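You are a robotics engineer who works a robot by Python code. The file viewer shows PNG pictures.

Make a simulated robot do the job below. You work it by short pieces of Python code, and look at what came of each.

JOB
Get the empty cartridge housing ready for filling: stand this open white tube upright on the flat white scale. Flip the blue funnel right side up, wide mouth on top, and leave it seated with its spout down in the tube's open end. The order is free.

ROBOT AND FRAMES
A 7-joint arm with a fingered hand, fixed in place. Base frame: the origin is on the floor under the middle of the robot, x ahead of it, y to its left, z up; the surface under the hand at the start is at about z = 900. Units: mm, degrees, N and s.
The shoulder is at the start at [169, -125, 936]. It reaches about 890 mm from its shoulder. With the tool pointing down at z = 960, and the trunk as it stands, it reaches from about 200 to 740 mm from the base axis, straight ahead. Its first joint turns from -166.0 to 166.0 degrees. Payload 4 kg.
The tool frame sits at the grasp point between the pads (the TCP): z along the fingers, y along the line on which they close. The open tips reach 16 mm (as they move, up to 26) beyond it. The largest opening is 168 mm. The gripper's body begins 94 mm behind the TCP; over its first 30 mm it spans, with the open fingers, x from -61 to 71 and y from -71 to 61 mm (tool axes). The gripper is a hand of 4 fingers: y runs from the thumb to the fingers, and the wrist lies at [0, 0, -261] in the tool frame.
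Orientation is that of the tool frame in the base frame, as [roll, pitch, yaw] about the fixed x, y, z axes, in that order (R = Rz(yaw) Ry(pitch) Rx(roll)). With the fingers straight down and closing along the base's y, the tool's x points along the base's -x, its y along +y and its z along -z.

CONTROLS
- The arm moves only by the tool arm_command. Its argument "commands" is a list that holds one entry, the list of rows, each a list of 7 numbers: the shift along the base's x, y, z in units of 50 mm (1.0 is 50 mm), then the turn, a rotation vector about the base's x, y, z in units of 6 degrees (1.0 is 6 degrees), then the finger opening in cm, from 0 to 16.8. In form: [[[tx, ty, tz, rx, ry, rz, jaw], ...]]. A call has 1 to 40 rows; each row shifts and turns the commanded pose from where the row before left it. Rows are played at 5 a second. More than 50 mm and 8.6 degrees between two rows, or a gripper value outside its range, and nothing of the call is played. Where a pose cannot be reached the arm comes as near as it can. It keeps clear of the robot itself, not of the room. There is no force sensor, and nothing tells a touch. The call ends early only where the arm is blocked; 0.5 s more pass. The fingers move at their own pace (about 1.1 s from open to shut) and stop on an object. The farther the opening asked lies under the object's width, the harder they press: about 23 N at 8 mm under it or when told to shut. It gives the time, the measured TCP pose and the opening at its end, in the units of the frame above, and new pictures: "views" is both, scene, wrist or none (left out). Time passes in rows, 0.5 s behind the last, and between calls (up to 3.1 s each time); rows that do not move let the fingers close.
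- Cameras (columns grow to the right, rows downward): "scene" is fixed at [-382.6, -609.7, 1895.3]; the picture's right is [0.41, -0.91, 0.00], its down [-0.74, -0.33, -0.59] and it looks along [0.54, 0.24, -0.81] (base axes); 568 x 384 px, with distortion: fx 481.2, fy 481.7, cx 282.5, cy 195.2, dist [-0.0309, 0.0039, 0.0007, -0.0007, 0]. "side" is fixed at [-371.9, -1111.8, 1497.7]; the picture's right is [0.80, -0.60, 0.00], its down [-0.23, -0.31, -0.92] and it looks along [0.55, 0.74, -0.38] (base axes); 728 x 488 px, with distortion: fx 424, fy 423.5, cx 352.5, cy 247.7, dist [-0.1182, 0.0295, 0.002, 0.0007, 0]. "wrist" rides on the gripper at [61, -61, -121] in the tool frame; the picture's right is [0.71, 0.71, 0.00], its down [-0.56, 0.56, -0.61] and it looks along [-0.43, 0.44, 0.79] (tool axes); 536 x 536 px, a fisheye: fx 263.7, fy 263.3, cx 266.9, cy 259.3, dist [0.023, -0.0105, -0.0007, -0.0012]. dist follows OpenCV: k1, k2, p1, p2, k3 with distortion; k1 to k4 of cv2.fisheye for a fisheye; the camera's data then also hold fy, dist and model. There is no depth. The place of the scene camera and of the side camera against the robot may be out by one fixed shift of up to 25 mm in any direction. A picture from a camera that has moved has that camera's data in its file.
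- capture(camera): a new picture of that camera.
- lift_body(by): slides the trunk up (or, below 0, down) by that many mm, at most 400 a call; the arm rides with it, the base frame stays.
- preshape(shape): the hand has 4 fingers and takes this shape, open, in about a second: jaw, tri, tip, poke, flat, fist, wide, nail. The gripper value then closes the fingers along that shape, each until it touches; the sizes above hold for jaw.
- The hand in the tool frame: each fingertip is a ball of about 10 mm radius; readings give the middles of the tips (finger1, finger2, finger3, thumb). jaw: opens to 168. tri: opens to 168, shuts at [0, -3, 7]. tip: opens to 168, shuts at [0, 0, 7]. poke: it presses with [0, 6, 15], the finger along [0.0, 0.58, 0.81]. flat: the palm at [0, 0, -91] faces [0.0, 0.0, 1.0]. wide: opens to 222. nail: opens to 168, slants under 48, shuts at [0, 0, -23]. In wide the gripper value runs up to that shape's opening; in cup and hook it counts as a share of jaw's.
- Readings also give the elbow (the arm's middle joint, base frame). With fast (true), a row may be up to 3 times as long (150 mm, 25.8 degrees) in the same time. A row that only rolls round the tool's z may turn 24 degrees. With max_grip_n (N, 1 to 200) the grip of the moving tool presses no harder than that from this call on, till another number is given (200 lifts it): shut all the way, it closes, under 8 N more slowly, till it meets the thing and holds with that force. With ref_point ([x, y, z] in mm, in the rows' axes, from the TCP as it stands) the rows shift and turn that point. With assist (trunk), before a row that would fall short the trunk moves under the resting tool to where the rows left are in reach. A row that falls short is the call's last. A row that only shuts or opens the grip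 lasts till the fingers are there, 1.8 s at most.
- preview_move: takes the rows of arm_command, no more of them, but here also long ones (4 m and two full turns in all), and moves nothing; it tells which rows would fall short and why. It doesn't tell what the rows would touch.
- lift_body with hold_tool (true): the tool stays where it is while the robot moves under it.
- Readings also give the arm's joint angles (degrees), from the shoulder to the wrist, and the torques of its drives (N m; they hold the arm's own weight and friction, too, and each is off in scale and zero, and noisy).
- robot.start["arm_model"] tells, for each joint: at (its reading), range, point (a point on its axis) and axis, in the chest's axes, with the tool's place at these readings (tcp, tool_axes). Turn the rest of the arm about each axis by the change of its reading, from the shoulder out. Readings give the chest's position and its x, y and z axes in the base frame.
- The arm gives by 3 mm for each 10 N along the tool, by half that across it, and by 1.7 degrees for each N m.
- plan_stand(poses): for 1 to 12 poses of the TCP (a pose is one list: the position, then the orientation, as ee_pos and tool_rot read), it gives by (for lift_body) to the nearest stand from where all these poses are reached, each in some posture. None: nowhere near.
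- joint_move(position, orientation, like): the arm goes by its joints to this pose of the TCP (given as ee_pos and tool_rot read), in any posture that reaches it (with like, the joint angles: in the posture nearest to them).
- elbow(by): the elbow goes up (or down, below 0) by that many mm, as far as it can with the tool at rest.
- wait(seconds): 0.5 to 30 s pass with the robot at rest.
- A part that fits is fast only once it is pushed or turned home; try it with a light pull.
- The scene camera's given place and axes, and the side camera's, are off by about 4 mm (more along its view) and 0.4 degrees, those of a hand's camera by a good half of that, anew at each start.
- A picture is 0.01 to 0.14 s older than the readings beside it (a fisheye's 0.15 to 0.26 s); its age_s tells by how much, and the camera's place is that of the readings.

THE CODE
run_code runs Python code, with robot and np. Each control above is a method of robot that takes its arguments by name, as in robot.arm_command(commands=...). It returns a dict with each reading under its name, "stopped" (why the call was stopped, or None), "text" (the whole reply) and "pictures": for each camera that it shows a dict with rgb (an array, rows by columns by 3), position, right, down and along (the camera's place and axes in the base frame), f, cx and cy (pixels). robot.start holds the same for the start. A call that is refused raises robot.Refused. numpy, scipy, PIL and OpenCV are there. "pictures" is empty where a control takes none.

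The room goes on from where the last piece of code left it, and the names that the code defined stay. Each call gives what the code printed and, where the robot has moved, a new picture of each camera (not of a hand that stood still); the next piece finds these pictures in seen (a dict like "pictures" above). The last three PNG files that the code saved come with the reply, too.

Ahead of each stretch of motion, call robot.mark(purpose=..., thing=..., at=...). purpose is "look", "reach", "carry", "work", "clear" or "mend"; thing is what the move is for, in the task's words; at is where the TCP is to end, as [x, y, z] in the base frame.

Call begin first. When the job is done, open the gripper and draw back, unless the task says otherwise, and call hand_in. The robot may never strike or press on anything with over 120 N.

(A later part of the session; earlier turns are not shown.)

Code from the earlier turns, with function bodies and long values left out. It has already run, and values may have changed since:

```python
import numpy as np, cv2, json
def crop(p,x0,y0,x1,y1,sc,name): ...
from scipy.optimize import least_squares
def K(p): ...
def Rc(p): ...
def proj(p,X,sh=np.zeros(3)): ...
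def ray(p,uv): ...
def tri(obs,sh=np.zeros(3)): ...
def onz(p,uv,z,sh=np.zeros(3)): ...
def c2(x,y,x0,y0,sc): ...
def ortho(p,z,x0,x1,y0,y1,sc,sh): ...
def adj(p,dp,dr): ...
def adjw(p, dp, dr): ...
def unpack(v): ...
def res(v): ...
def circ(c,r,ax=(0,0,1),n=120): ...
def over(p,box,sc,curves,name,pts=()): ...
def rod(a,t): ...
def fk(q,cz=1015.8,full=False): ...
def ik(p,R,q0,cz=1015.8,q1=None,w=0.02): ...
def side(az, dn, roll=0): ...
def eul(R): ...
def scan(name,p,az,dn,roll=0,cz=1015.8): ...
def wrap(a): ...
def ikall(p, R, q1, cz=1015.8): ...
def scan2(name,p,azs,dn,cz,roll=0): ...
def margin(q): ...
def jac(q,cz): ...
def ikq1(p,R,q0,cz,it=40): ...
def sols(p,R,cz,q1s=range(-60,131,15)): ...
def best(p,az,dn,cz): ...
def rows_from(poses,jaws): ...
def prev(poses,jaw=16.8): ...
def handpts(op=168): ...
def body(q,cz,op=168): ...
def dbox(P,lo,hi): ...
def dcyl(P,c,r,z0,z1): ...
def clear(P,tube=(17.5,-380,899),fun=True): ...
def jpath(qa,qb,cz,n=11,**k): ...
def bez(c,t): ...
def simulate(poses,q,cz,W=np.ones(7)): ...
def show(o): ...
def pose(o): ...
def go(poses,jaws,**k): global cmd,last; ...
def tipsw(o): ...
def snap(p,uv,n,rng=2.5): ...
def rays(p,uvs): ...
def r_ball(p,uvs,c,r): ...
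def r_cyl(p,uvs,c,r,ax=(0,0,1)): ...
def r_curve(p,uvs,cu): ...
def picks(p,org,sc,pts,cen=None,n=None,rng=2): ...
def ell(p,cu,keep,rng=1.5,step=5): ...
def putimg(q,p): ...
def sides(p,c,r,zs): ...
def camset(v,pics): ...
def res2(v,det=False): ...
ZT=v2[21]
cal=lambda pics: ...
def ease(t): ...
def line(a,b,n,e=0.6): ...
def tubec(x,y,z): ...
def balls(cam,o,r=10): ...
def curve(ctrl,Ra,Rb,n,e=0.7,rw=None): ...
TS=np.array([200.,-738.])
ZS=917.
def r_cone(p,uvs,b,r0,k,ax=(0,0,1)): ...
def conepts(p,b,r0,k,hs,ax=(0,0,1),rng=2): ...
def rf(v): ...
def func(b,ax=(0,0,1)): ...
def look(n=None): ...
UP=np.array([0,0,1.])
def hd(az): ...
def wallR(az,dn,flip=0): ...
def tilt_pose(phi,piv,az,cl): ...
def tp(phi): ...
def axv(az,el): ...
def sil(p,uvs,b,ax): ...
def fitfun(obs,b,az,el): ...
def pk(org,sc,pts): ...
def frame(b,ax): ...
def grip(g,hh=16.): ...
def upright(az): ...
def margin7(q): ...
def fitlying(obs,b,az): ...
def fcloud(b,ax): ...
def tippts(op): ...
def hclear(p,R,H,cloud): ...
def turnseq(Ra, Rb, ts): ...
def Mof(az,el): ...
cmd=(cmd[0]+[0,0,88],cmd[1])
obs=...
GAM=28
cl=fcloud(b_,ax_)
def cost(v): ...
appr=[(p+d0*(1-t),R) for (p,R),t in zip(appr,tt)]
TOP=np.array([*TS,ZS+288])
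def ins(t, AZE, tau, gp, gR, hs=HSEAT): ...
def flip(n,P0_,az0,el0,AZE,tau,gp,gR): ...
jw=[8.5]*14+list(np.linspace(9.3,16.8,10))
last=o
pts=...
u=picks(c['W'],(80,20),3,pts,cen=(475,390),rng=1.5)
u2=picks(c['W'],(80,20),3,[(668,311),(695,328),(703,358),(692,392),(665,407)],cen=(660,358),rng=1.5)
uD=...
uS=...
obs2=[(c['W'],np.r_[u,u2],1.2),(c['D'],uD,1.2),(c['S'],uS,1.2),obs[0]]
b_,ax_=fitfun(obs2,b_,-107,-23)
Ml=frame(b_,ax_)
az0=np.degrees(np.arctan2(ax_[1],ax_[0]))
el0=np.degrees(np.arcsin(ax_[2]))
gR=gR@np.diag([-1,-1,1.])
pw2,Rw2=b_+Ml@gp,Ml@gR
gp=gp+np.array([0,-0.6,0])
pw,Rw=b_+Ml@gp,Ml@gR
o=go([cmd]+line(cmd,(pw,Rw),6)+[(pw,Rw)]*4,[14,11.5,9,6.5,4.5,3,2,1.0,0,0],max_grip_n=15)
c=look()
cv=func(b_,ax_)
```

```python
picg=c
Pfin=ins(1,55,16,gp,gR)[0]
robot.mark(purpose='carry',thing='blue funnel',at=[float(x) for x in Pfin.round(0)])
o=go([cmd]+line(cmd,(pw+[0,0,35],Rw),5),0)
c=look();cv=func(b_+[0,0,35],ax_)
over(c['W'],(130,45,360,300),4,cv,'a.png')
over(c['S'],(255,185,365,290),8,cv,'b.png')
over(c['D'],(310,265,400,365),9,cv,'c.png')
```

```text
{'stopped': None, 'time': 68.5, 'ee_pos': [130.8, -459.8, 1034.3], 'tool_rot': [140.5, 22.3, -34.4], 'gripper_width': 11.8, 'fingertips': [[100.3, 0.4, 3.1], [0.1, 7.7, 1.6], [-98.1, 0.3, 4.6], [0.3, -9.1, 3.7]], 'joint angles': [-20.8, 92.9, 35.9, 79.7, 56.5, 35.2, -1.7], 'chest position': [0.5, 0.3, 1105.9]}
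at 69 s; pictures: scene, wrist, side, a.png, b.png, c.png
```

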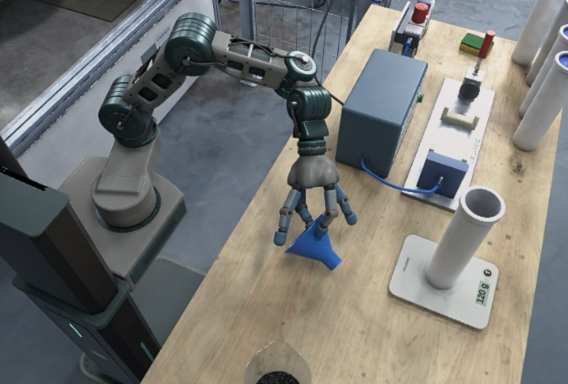

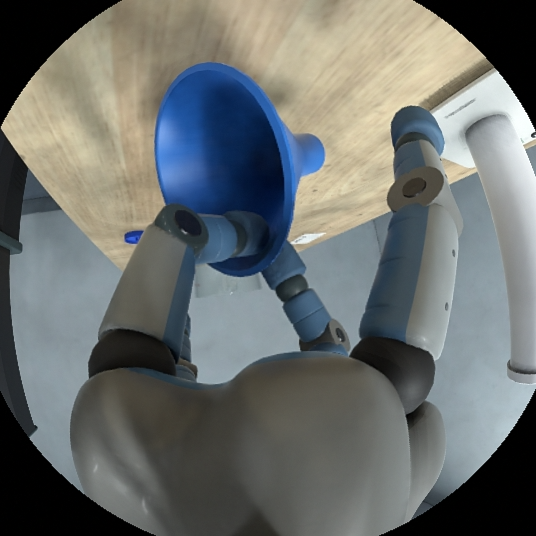

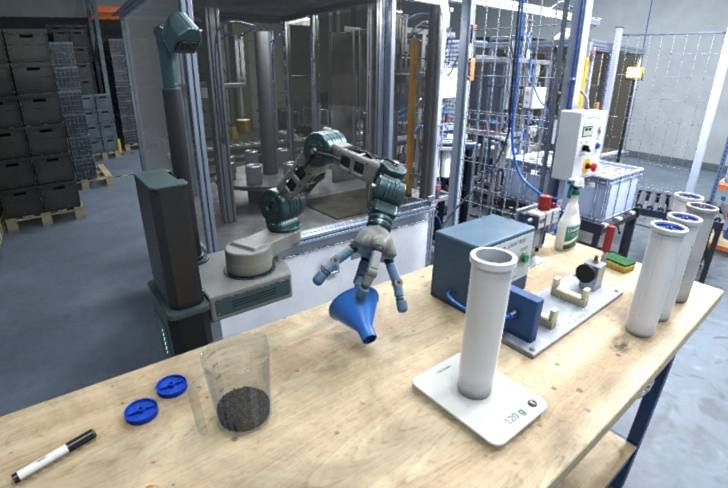

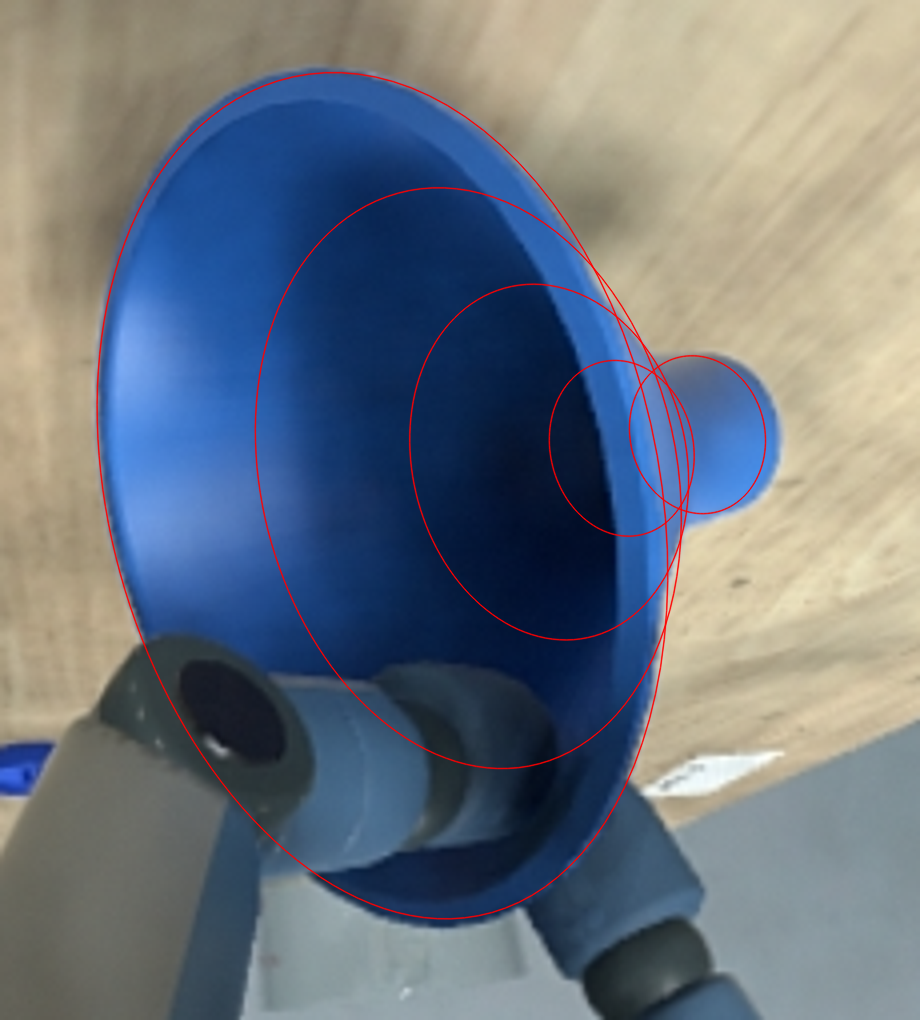

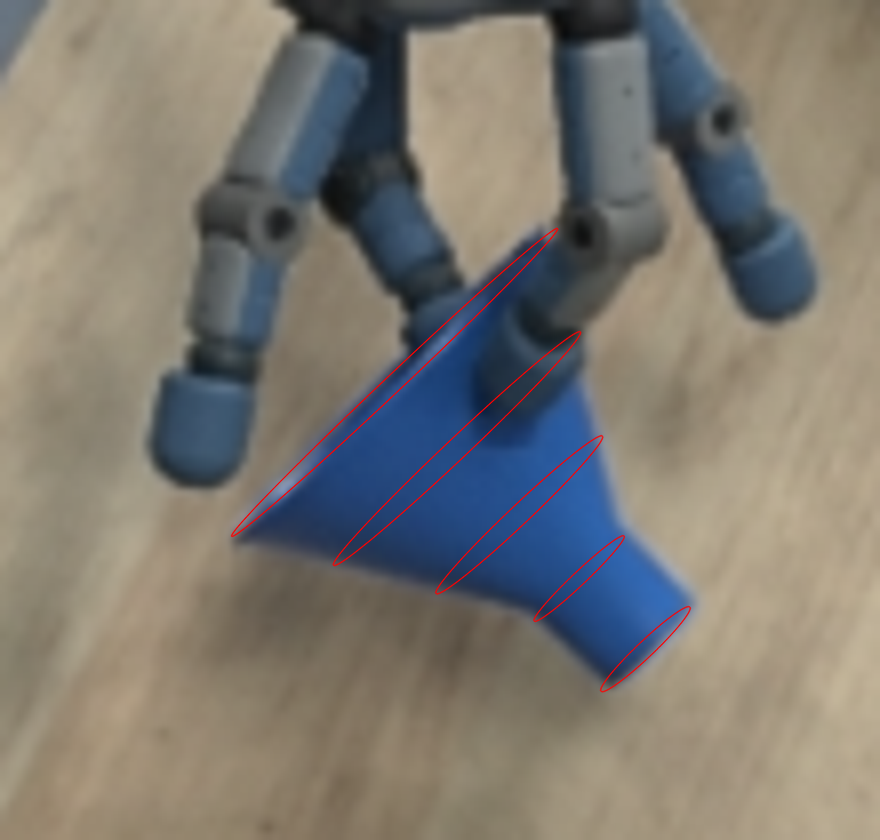

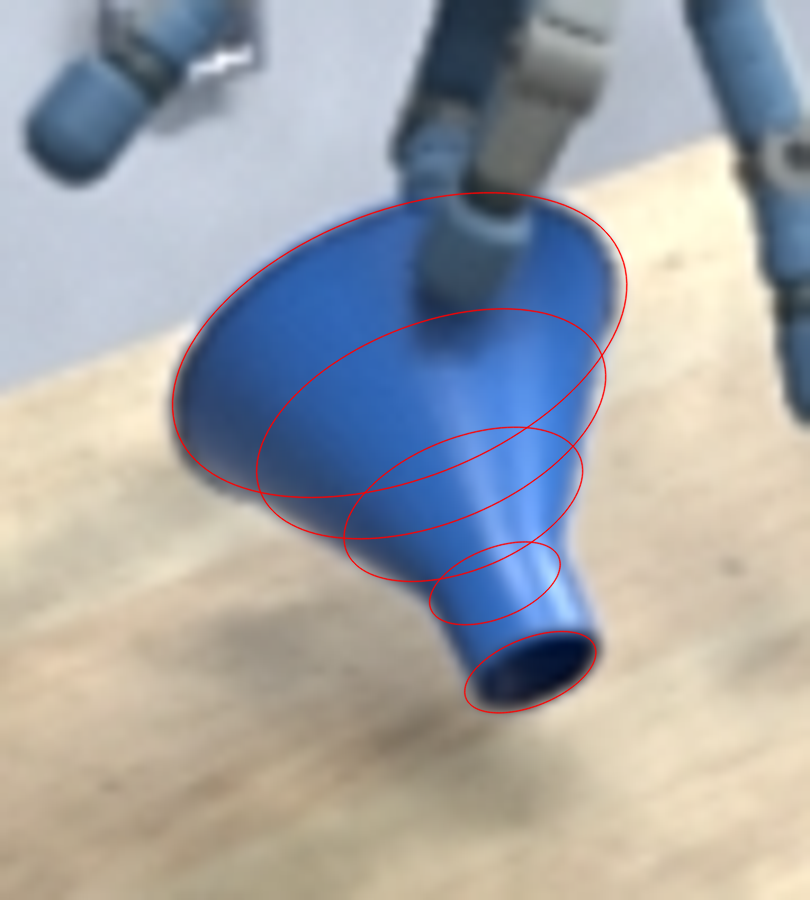

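```python
from scipy.interpolate import PchipInterpolator as PC
AZE,TAU=56,16
Pend=ins(0,AZE,TAU,gp,gR)[0]+[0,0,7];P0_=cmd[0];n=40;fl=[]
pos=PC([0,.28,.54,.79,1],np.array([P0_,P0_+[5,-5,75],P0_+[25,-30,160],Pend+[-25,100,-8],Pend]))
rot=PC([0,.08,.62,.86,1],[0,.06,.77,.98,1])
for i in range(1,n+1):
    t=i/n;t=0.85*t+0.15*ease(t);u=float(rot(t));M=Mof(az0+(AZE-az0)*u,el0+(-90-TAU-el0)*u);P=pos(t);fl.append((P,M@gR,P-M@gp,M[:,2]))
il=[ins(t,AZE,TAU,gp,gR) for t in (.25,.5,.75,1)]
rows=np.array(rows_from([cmd]+[f[:2] for f in fl],[0]*40));mx=(np.linalg.norm(rows[:,:3],axis=1).max()*50,np.linalg.norm(rows[:,3:6],axis=1).max()*6);print(mx)
ft=[];fb=[];ht=[]
for f in fl:
    cc=fcloud(f[2],f[3]);H=tippts(0);fb.append(int(cc[:,2].min()-ZT));ft.append(int(dcyl(np.c_[cc,0*cc[:,0]],TS,39,ZS,ZS+288).min()));ht.append(clear(np.c_[f[0]+H[:,:3]@f[1].T,H[:,3]],tube=(*TS,ZS),fun=False)['tube'])
print(min(fb),ft[-12:],min(ht))
t1=prev([cmd]+[f[:2] for f in fl],0);t2=prev([cmd]+[f[:2] for f in fl[1::2]+il],0);print(t1,t2)
assert t1.startswith('every') and t2.startswith('every') and mx[1]<8.55 and min(ft)>14
o=go([cmd]+[f[:2] for f in fl],0)
c=look();cv=func(fl[-1][2],fl[-1][3])+tubec(*TS,ZS)[:3]
over(c['W'],(110,30,400,320),4,cv,'a.png')
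over(c['S'],(440,110,560,240),7,cv,'b.png')
over(c['D'],(440,175,560,290),8,cv,'c.png')
```

```text
(np.float64(17.134273482453754), np.float64(7.272876202238638))
39 [94, 78, 64, 51, 40, 31, 25, 22, 21, 20, 20, 20] 81
every row is in reach every row is in reach
{'stopped': None, 'time': 77.0, 'ee_pos': [240.7, -670.0, 1296.2], 'tool_rot': [-129.4, 18.5, 167.0], 'gripper_width': 11.7, 'fingertips': [[98.4, -0.7, 5.0], [0.2, 5.9, 2.1], [-98.1, 0.3, 4.6], [0.3, -9.1, 3.7]], 'joint angles': [25.2, 60.5, 21.5, 51.5, 3.6, 54.2, -157.8], 'chest position': [-0.1, -0.1, 1104.9]}
at 77 s; pictures: scene, wrist, side, a.png, b.png, c.png
```

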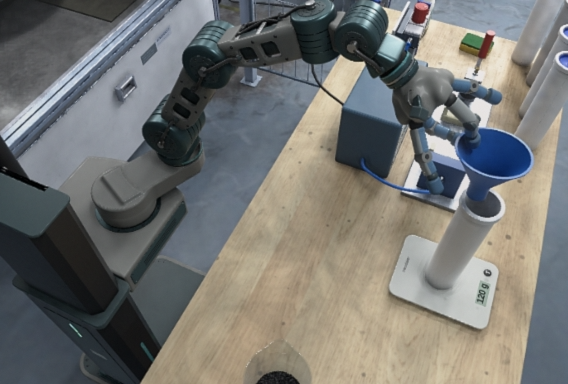

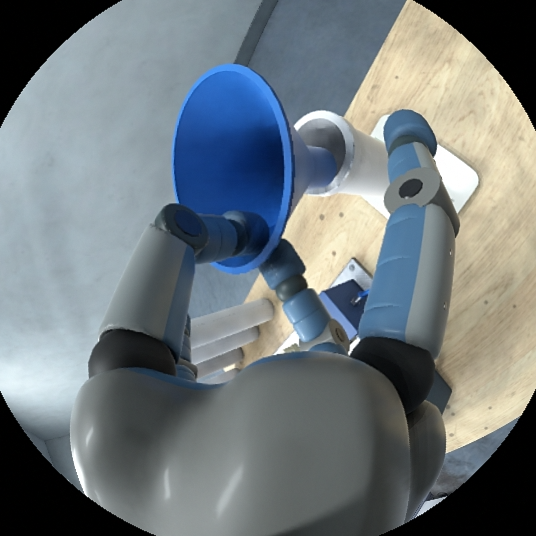

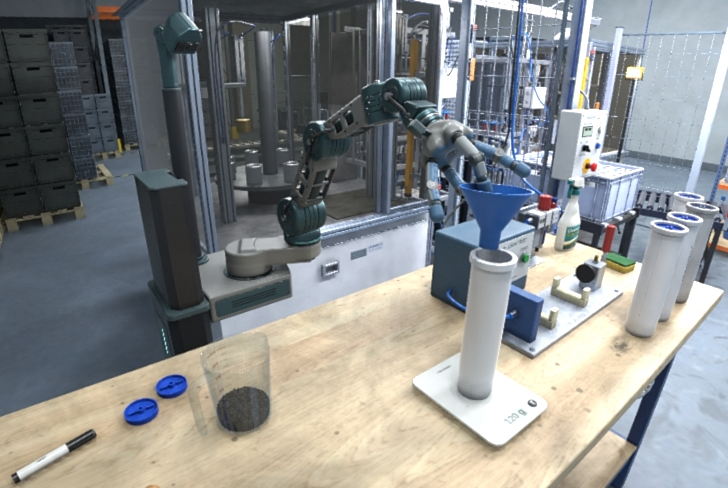

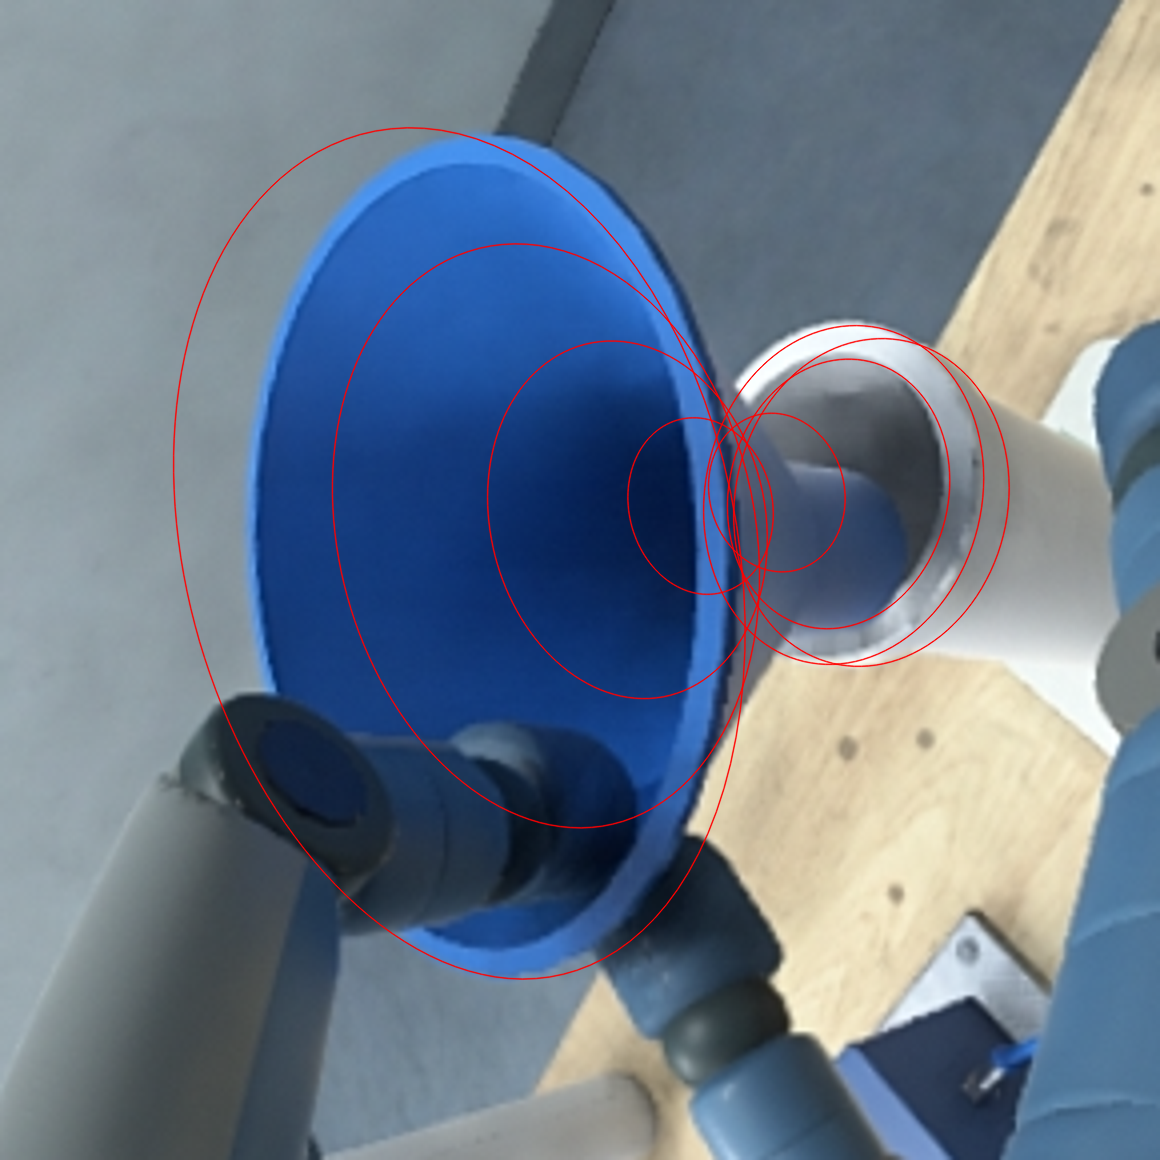

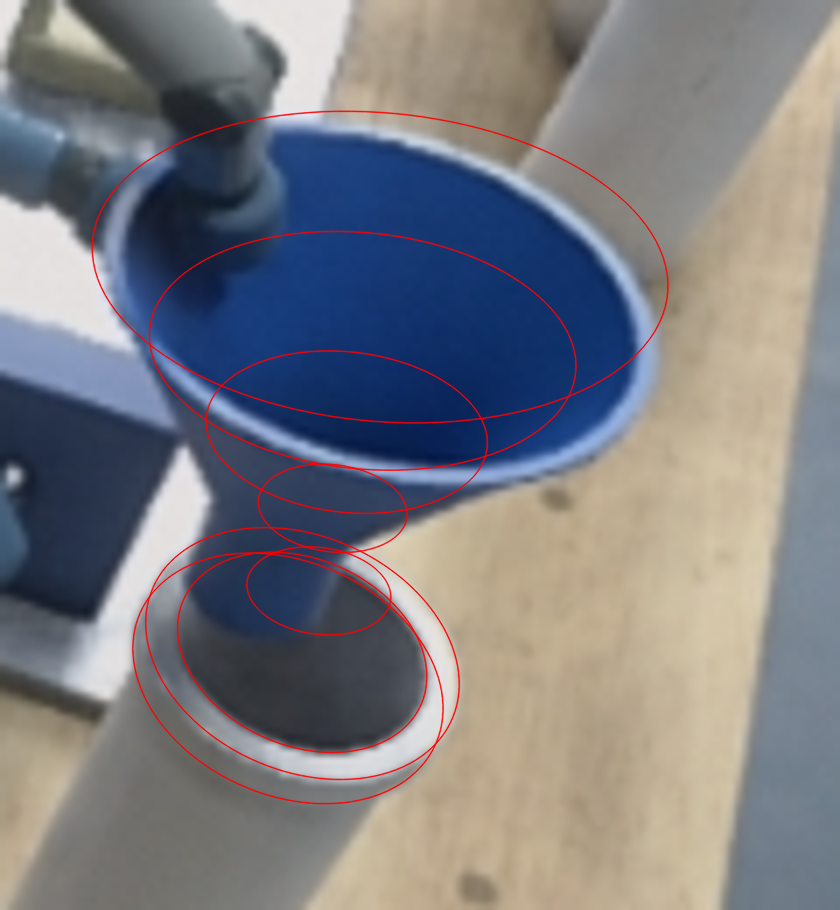

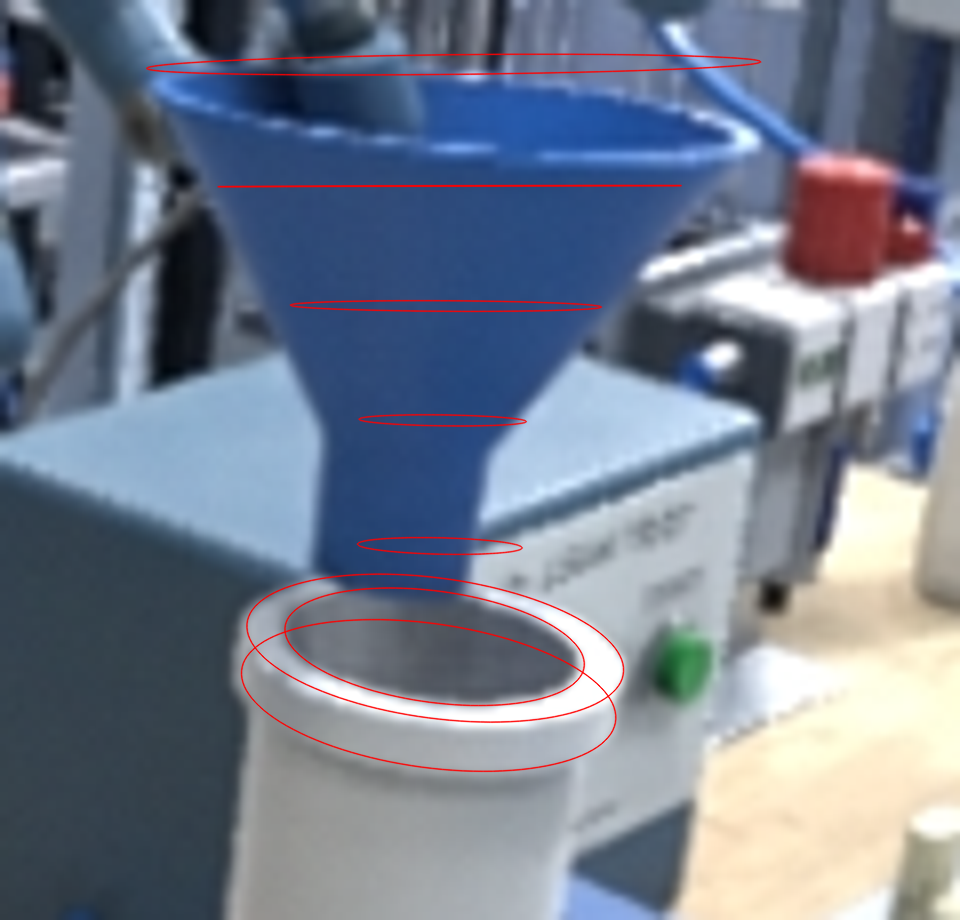

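```python
c=look()
def sil(p,uvs,b,ax):
    def hullD(cs):
        U=np.vstack([proj(p,cu) for cu in cs]);hl=cv2.convexHull((U*10).astype(np.float32))
        return np.array([-cv2.pointPolygonTest(hl,(float(u[0]*10),float(u[1]*10)),True)/10 for u in uvs])
    b=np.array(b)
    return np.min([hullD([circ(b,61.4,ax,72),circ(b+2*ax,61.4,ax,72)]),hullD([circ(b+2*ax,60,ax,72),circ(b+73*ax,17.1,ax,36)]),hullD([circ(b+60*ax,17,ax,36),circ(b+101*ax,16.8,ax,36)])],axis=0)
def fitup(obs,b,ax):
    mk=lambda v:(v[:3],np.array([v[3]/57.3,v[4]/57.3,-np.sqrt(1-(v[3]**2+v[4]**2)/57.3**2)]))
    f=lambda v:np.concatenate([sil(p,u,*mk(v))*w for p,u,w in obs])
    r=least_squares(f,[*b,ax[0]*57.3,ax[1]*57.3],jac=lambda v:np.array([(f(v+e*.2)-f(v-e*.2))/.4 for e in np.eye(5)]).T,loss='soft_l1',max_nfev=40)
    print('fit',r.x,'rms',r.fun.std().round(2),np.abs(r.fun).max().round(1));return mk(r.x)
oW=picks(c['W'],(110,30),4,[(490,134),(410,152),(335,218),(275,335),(248,480),(252,620),(268,680),(420,940),(520,975),(580,958),(700,790),(730,680),(722,375),(670,265),(600,182),(550,148)],cen=(490,550),rng=1.2)
oW2=pk((110,30),4,[(830,465),(880,485),(905,545),(885,600),(840,628),(765,428)])
oS=pk((440,110),7,[(300,121),(400,130),(500,165),(590,225),(645,300),(656,370),(625,440),(560,475),(450,512),(380,537),(338,570),(320,608),(290,636),(240,637),(195,610),(185,575),(210,505),(170,410),(120,315),(102,255),(115,195)])
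oD=pk((440,175),8,[(152,88),(210,190),(270,320),(322,430),(318,500),(314,565),(478,545),(490,455),(560,365),(640,272),(720,180),(757,140),(700,108),(600,83),(480,70)])
bf,af=fitup([(c['W'],np.r_[oW,oW2],1),(c['S'],oS,1.2),(c['D'],oD,1.2)],fl[-1][2]-[0,0,8],np.array([0,-.1,-1]))
print('spout tip',bf+101*af)
tW=picks(c['W'],(110,30),4,[(755,362),(800,330),(850,320),(910,338),(950,375),(790,655),(850,657)],cen=(840,490),rng=1.2);tWi=picks(c['W'],(110,30),4,[(790,375),(850,355),(905,385),(938,450),(935,530)],cen=(835,490),rng=1.2)
tS=picks(c['S'],(440,110),7,[(370,560),(420,600),(452,655),(458,700)],cen=(300,655),rng=1);tSi=picks(c['S'],(440,110),7,[(380,590),(420,650),(420,710),(370,748),(300,748),(240,720)],cen=(300,655),rng=1)
tD=picks(c['D'],(440,175),8,[(250,605),(290,583),(540,605),(600,637),(622,672)],cen=(435,648),rng=1)
def ft(v,parts=False):
    o=[r_curve(c['W'],tW,circ(v,39)),r_curve(c['W'],tWi,circ(v,31)),r_curve(c['S'],tS,circ(v,39)),r_curve(c['S'],tSi,circ(v,31)),r_curve(c['D'],tD,circ(v,39)),[(v[2]-1205)/1.5]];return o if parts else np.concatenate(o)
r=least_squares(ft,TOP+0.1,loss='soft_l1');print('tube top',r.x,[np.round(a,1) for a in ft(r.x,True)]);TOPm=r.x
cv=func(bf,af)+[circ(TOPm,39),circ(TOPm,31)]
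over(c['W'],(150,50,400,290),4,cv,'a.png')
over(c['S'],(440,110,560,240),7,cv,'b.png')
over(c['D'],(440,175,560,290),8,cv,'c.png')
```

```text
fit [ 216.38 -714.96 1315.79   -5.95   -3.59] rms 1.22 7.3
spout tip [ 205.89 -721.3  1215.53]
tube top [ 199.51 -739.11 1205.85] [array([ 0.7,  0.3, -0.1, -0.6, -0.3,  0.4, -0.5]), array([ 0.2,  0.4, -0.5, -0.6, -0.5]), array([-0.7, -0.7, -0.9, -1.1]), array([-0.3, -0.6, -0.7, -0.2,  0. ,  0.4]), array([ 0.5, -0.2, -0.1, -0.5, -0.3]), array([0.6])]
at 77 s; pictures: a.png, b.png, c.png
```

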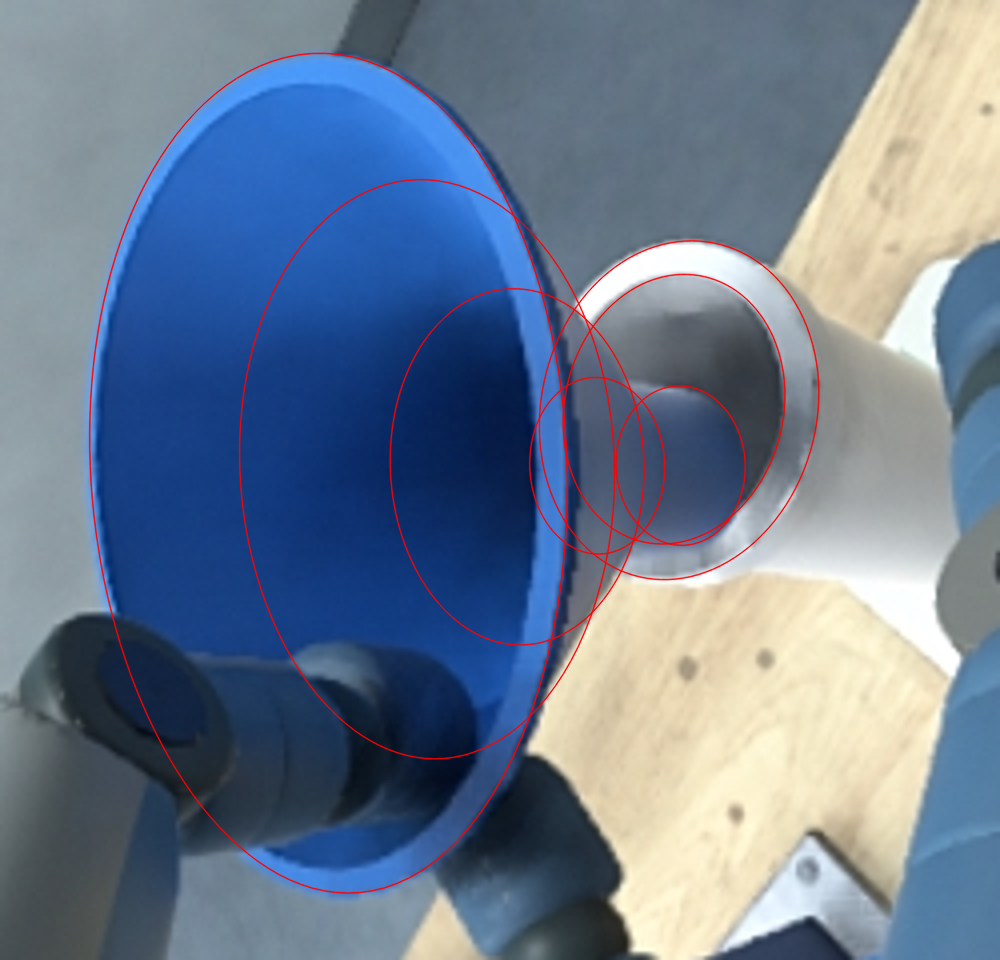

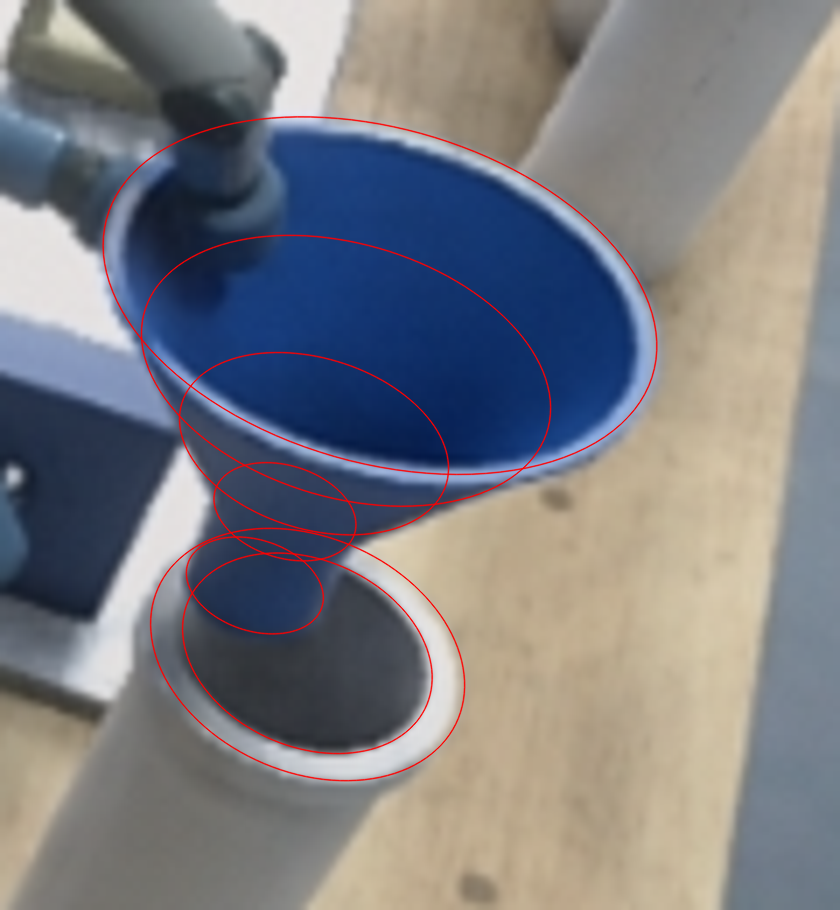

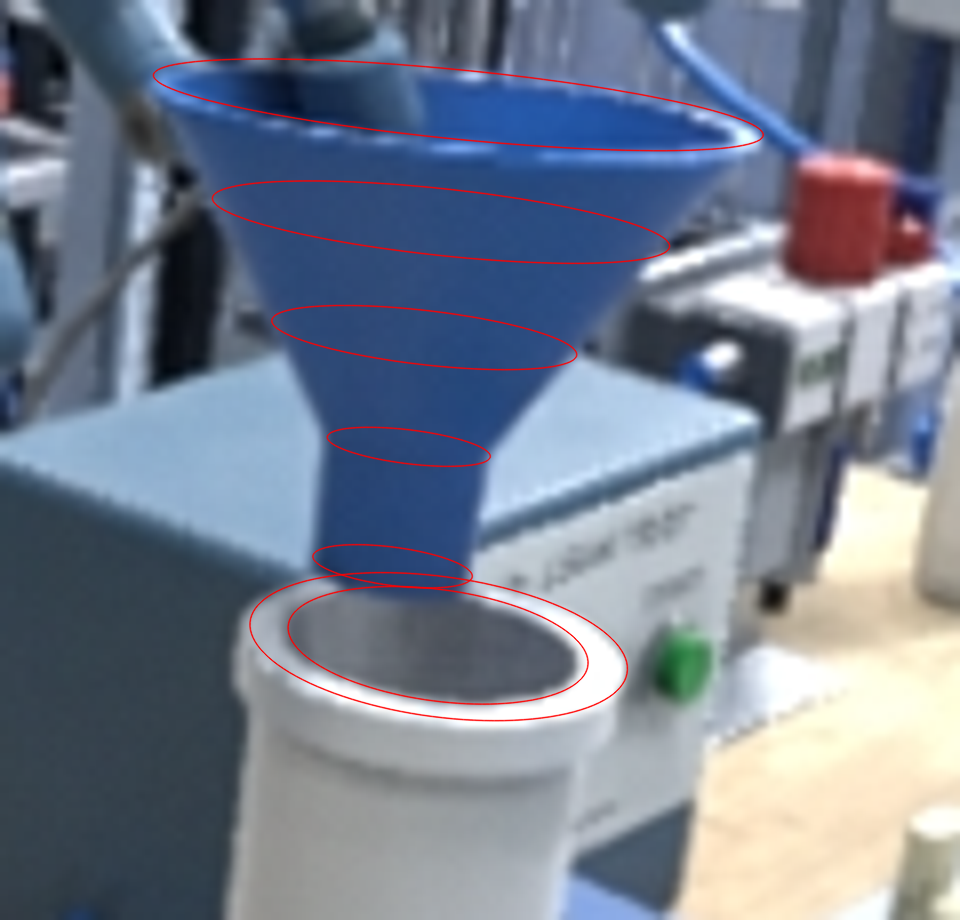

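```python
TOP=np.array([199.7,-738.7,1205.5]);bf=bf-[0,0,1.0]
def place(b0,a0,tool,b1,a1):
    v=np.cross(a0,a1);Rr=rod(v/np.linalg.norm(v),np.arcsin(np.linalg.norm(v))) if np.linalg.norm(v)>1e-9 else np.eye(3)
    return b1+Rr@(tool[0]-b0),Rr@tool[1]
def lean(f): a=af*f+(1-f)*-UP;return a/np.linalg.norm(a)
tip0=bf+101*af;seq=[]
for f,w,dz in ((1,.25,9.5),(1,.65,9.5),(.95,.93,7),(.85,1,0),(.7,1,-10),(.5,1,-20),(.3,1,-29),(.12,1,-37),(0.02,1,-42),(0,1,-45)):
    a=lean(f);h=101+dz/abs(a[2]);b=TOP-h*a;b[:2]+=(1-w)*(tip0-(b+101*a))[:2];seq.append(place(bf,af,cmd,b,a));bE=b
print([p.round(0) for p,R in seq],bE)
t1=prev([cmd]+seq+[(seq[-1][0]-[0,0,8],seq[-1][1])],0);print(t1);assert t1.startswith('every')
robot.mark(purpose='carry',thing='blue funnel',at=[float(x) for x in (seq[-1][0]-[0,0,5]).round(0)])
o=go([cmd]+seq,0)
c=look();cv=func(bE,-UP)[:3]+[circ(TOP,39),circ(TOP,31)]
over(c['W'],(150,50,400,290),4,cv,'a.png')
over(c['S'],(430,130,550,320),6,cv,'b.png')
over(c['D'],(440,190,560,300),8,cv,'c.png')
```

```text
[array([ 240., -675., 1297.]), array([ 238., -681., 1297.]), array([ 236., -686., 1295.]), array([ 234., -689., 1289.]), array([ 232., -690., 1280.]), array([ 230., -691., 1271.]), array([ 228., -692., 1263.]), array([ 227., -693., 1256.]), array([ 227., -693., 1252.]), array([ 227., -693., 1249.])] [ 199.7 -738.7 1261.5]
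every row is in reach
{'stopped': None, 'time': 79.3, 'ee_pos': [226.8, -693.9, 1251.5], 'tool_rot': [-134.4, 23.4, 165.3], 'gripper_width': 11.3, 'fingertips': [[97.5, -0.6, 4.7], [0.2, 5.9, 2.1], [-98.1, 0.3, 4.6], [0.3, -9.1, 3.7]], 'joint angles': [29.8, 62.1, 23.6, 56.0, -10.3, 50.3, -146.4], 'chest position': [-0.1, -0.5, 1104.9]}
at 79 s; pictures: scene, wrist, side, a.png, b.png, c.png
```

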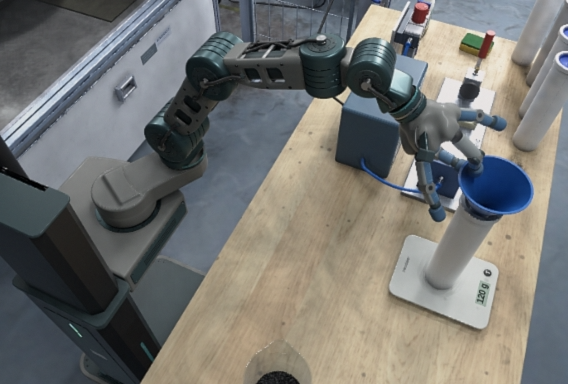

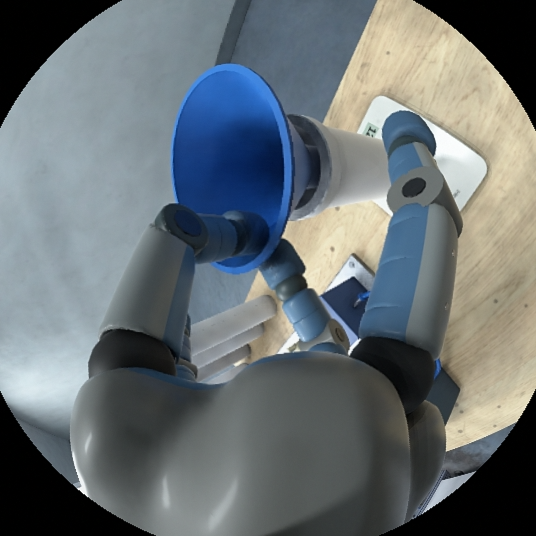

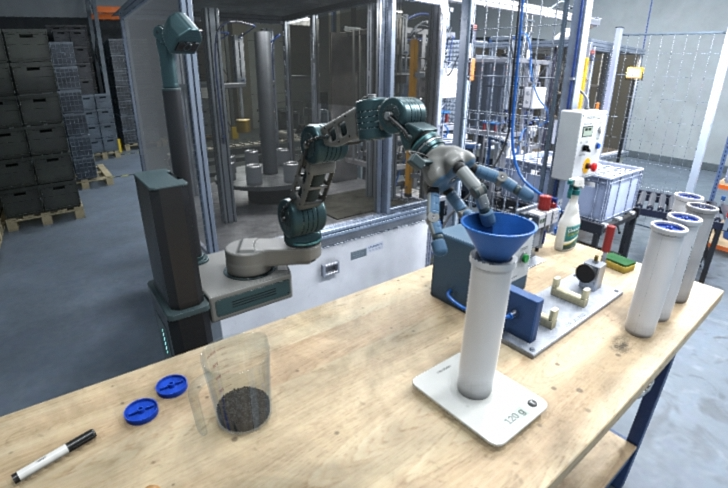

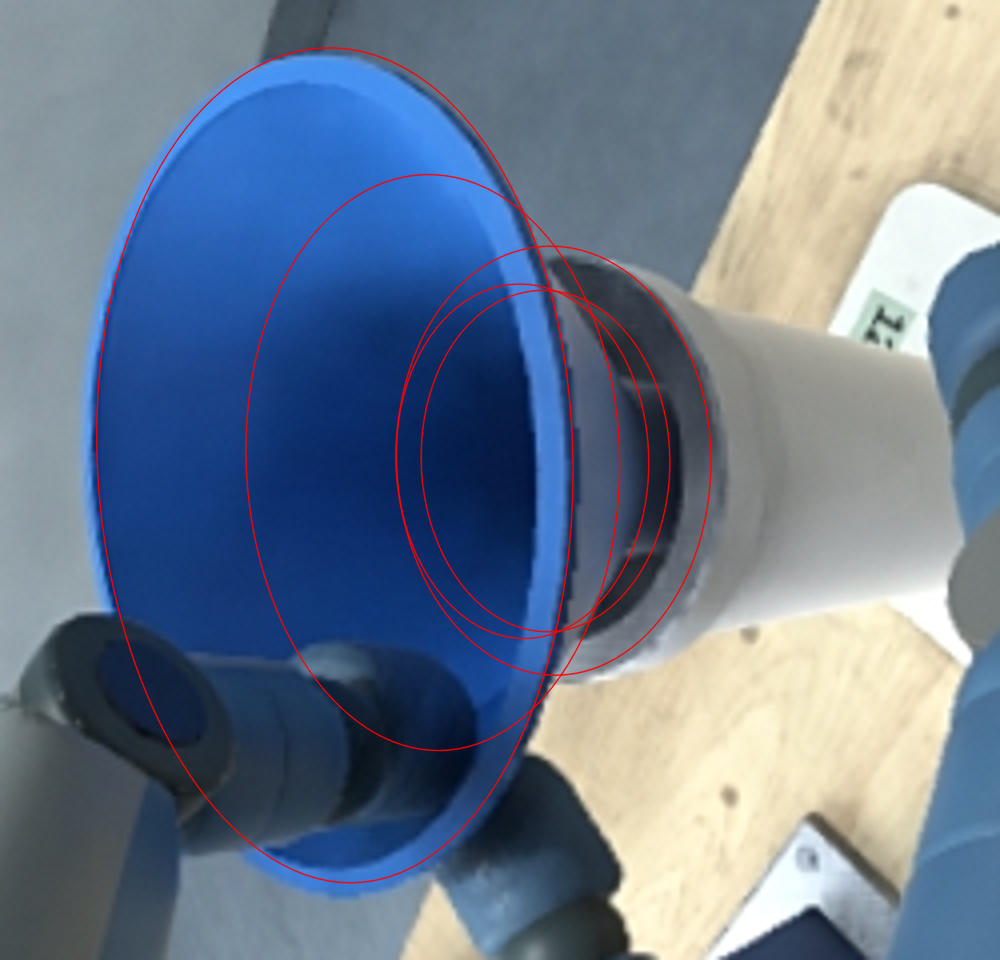

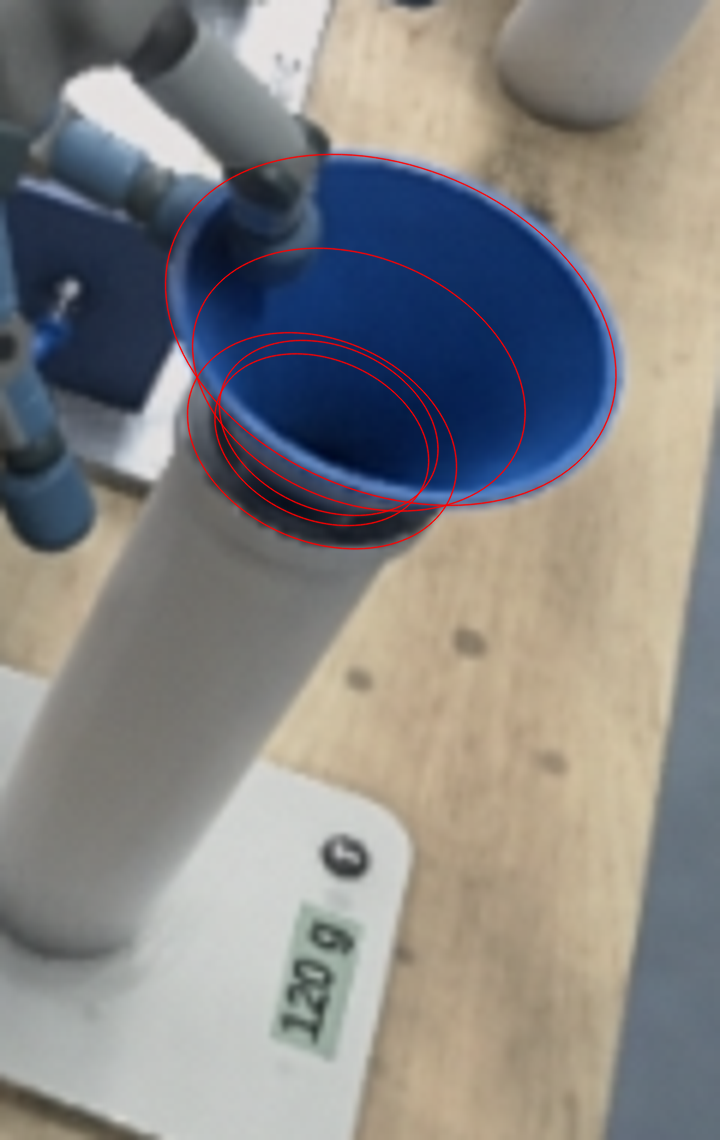

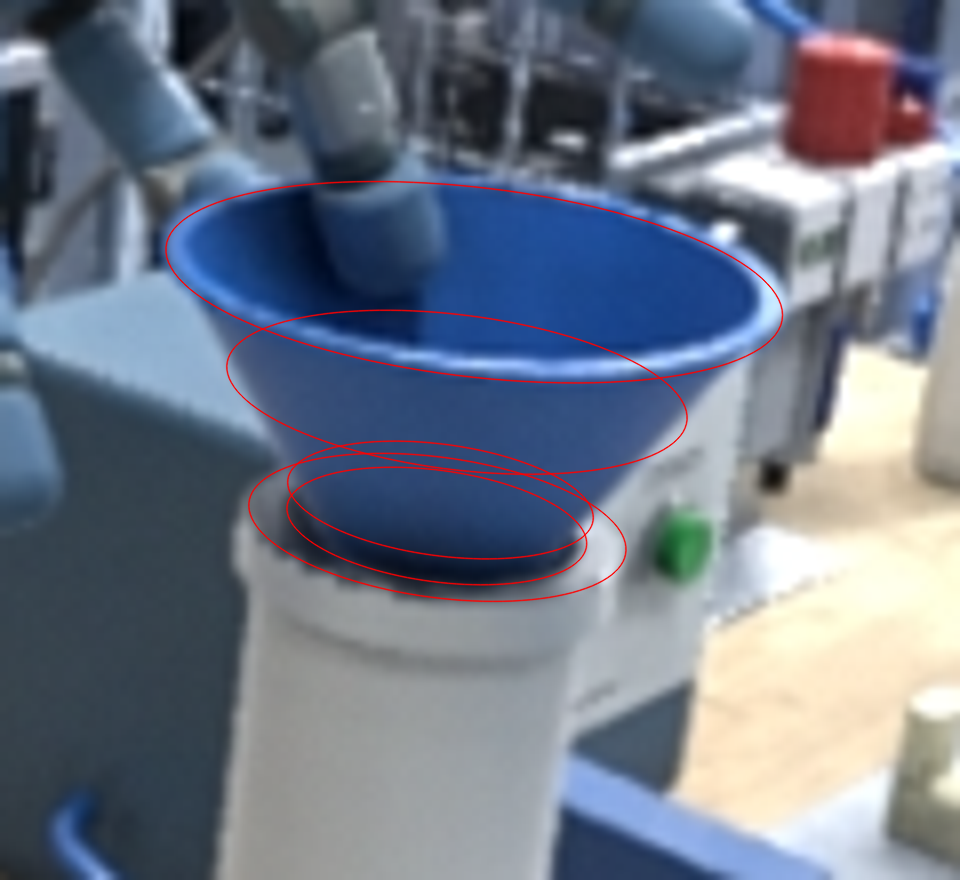

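```python
p0,Rr=cmd
o=go([cmd]+[(p0+np.array([0.2,1.0,0])*min(1,d/4)-[0,0,d],Rr) for d in (2.5,5,6.5,7.5)],0)
c=look();cv=func(bE-[0,-1,7.5],-UP)[:1]+[circ(TOP,39)]
over(c['W'],(150,50,400,290),4,cv,'a.png')
over(c['S'],(430,130,550,320),6,cv,'b.png')
over(c['D'],(440,190,560,300),8,cv,'c.png')
```

```text
{'stopped': None, 'time': 80.4, 'ee_pos': [226.1, -692.9, 1242.2], 'tool_rot': [-134.4, 23.4, 165.3], 'gripper_width': 11.3, 'fingertips': [[97.5, -0.6, 4.7], [0.2, 5.9, 2.1], [-98.1, 0.3, 4.6], [0.3, -9.1, 3.7]], 'joint angles': [28.6, 63.5, 23.4, 57.8, -10.2, 48.6, -146.8], 'chest position': [0.1, -0.2, 1104.9]}
at 80 s; pictures: scene, wrist, side, a.png, b.png, c.png
```

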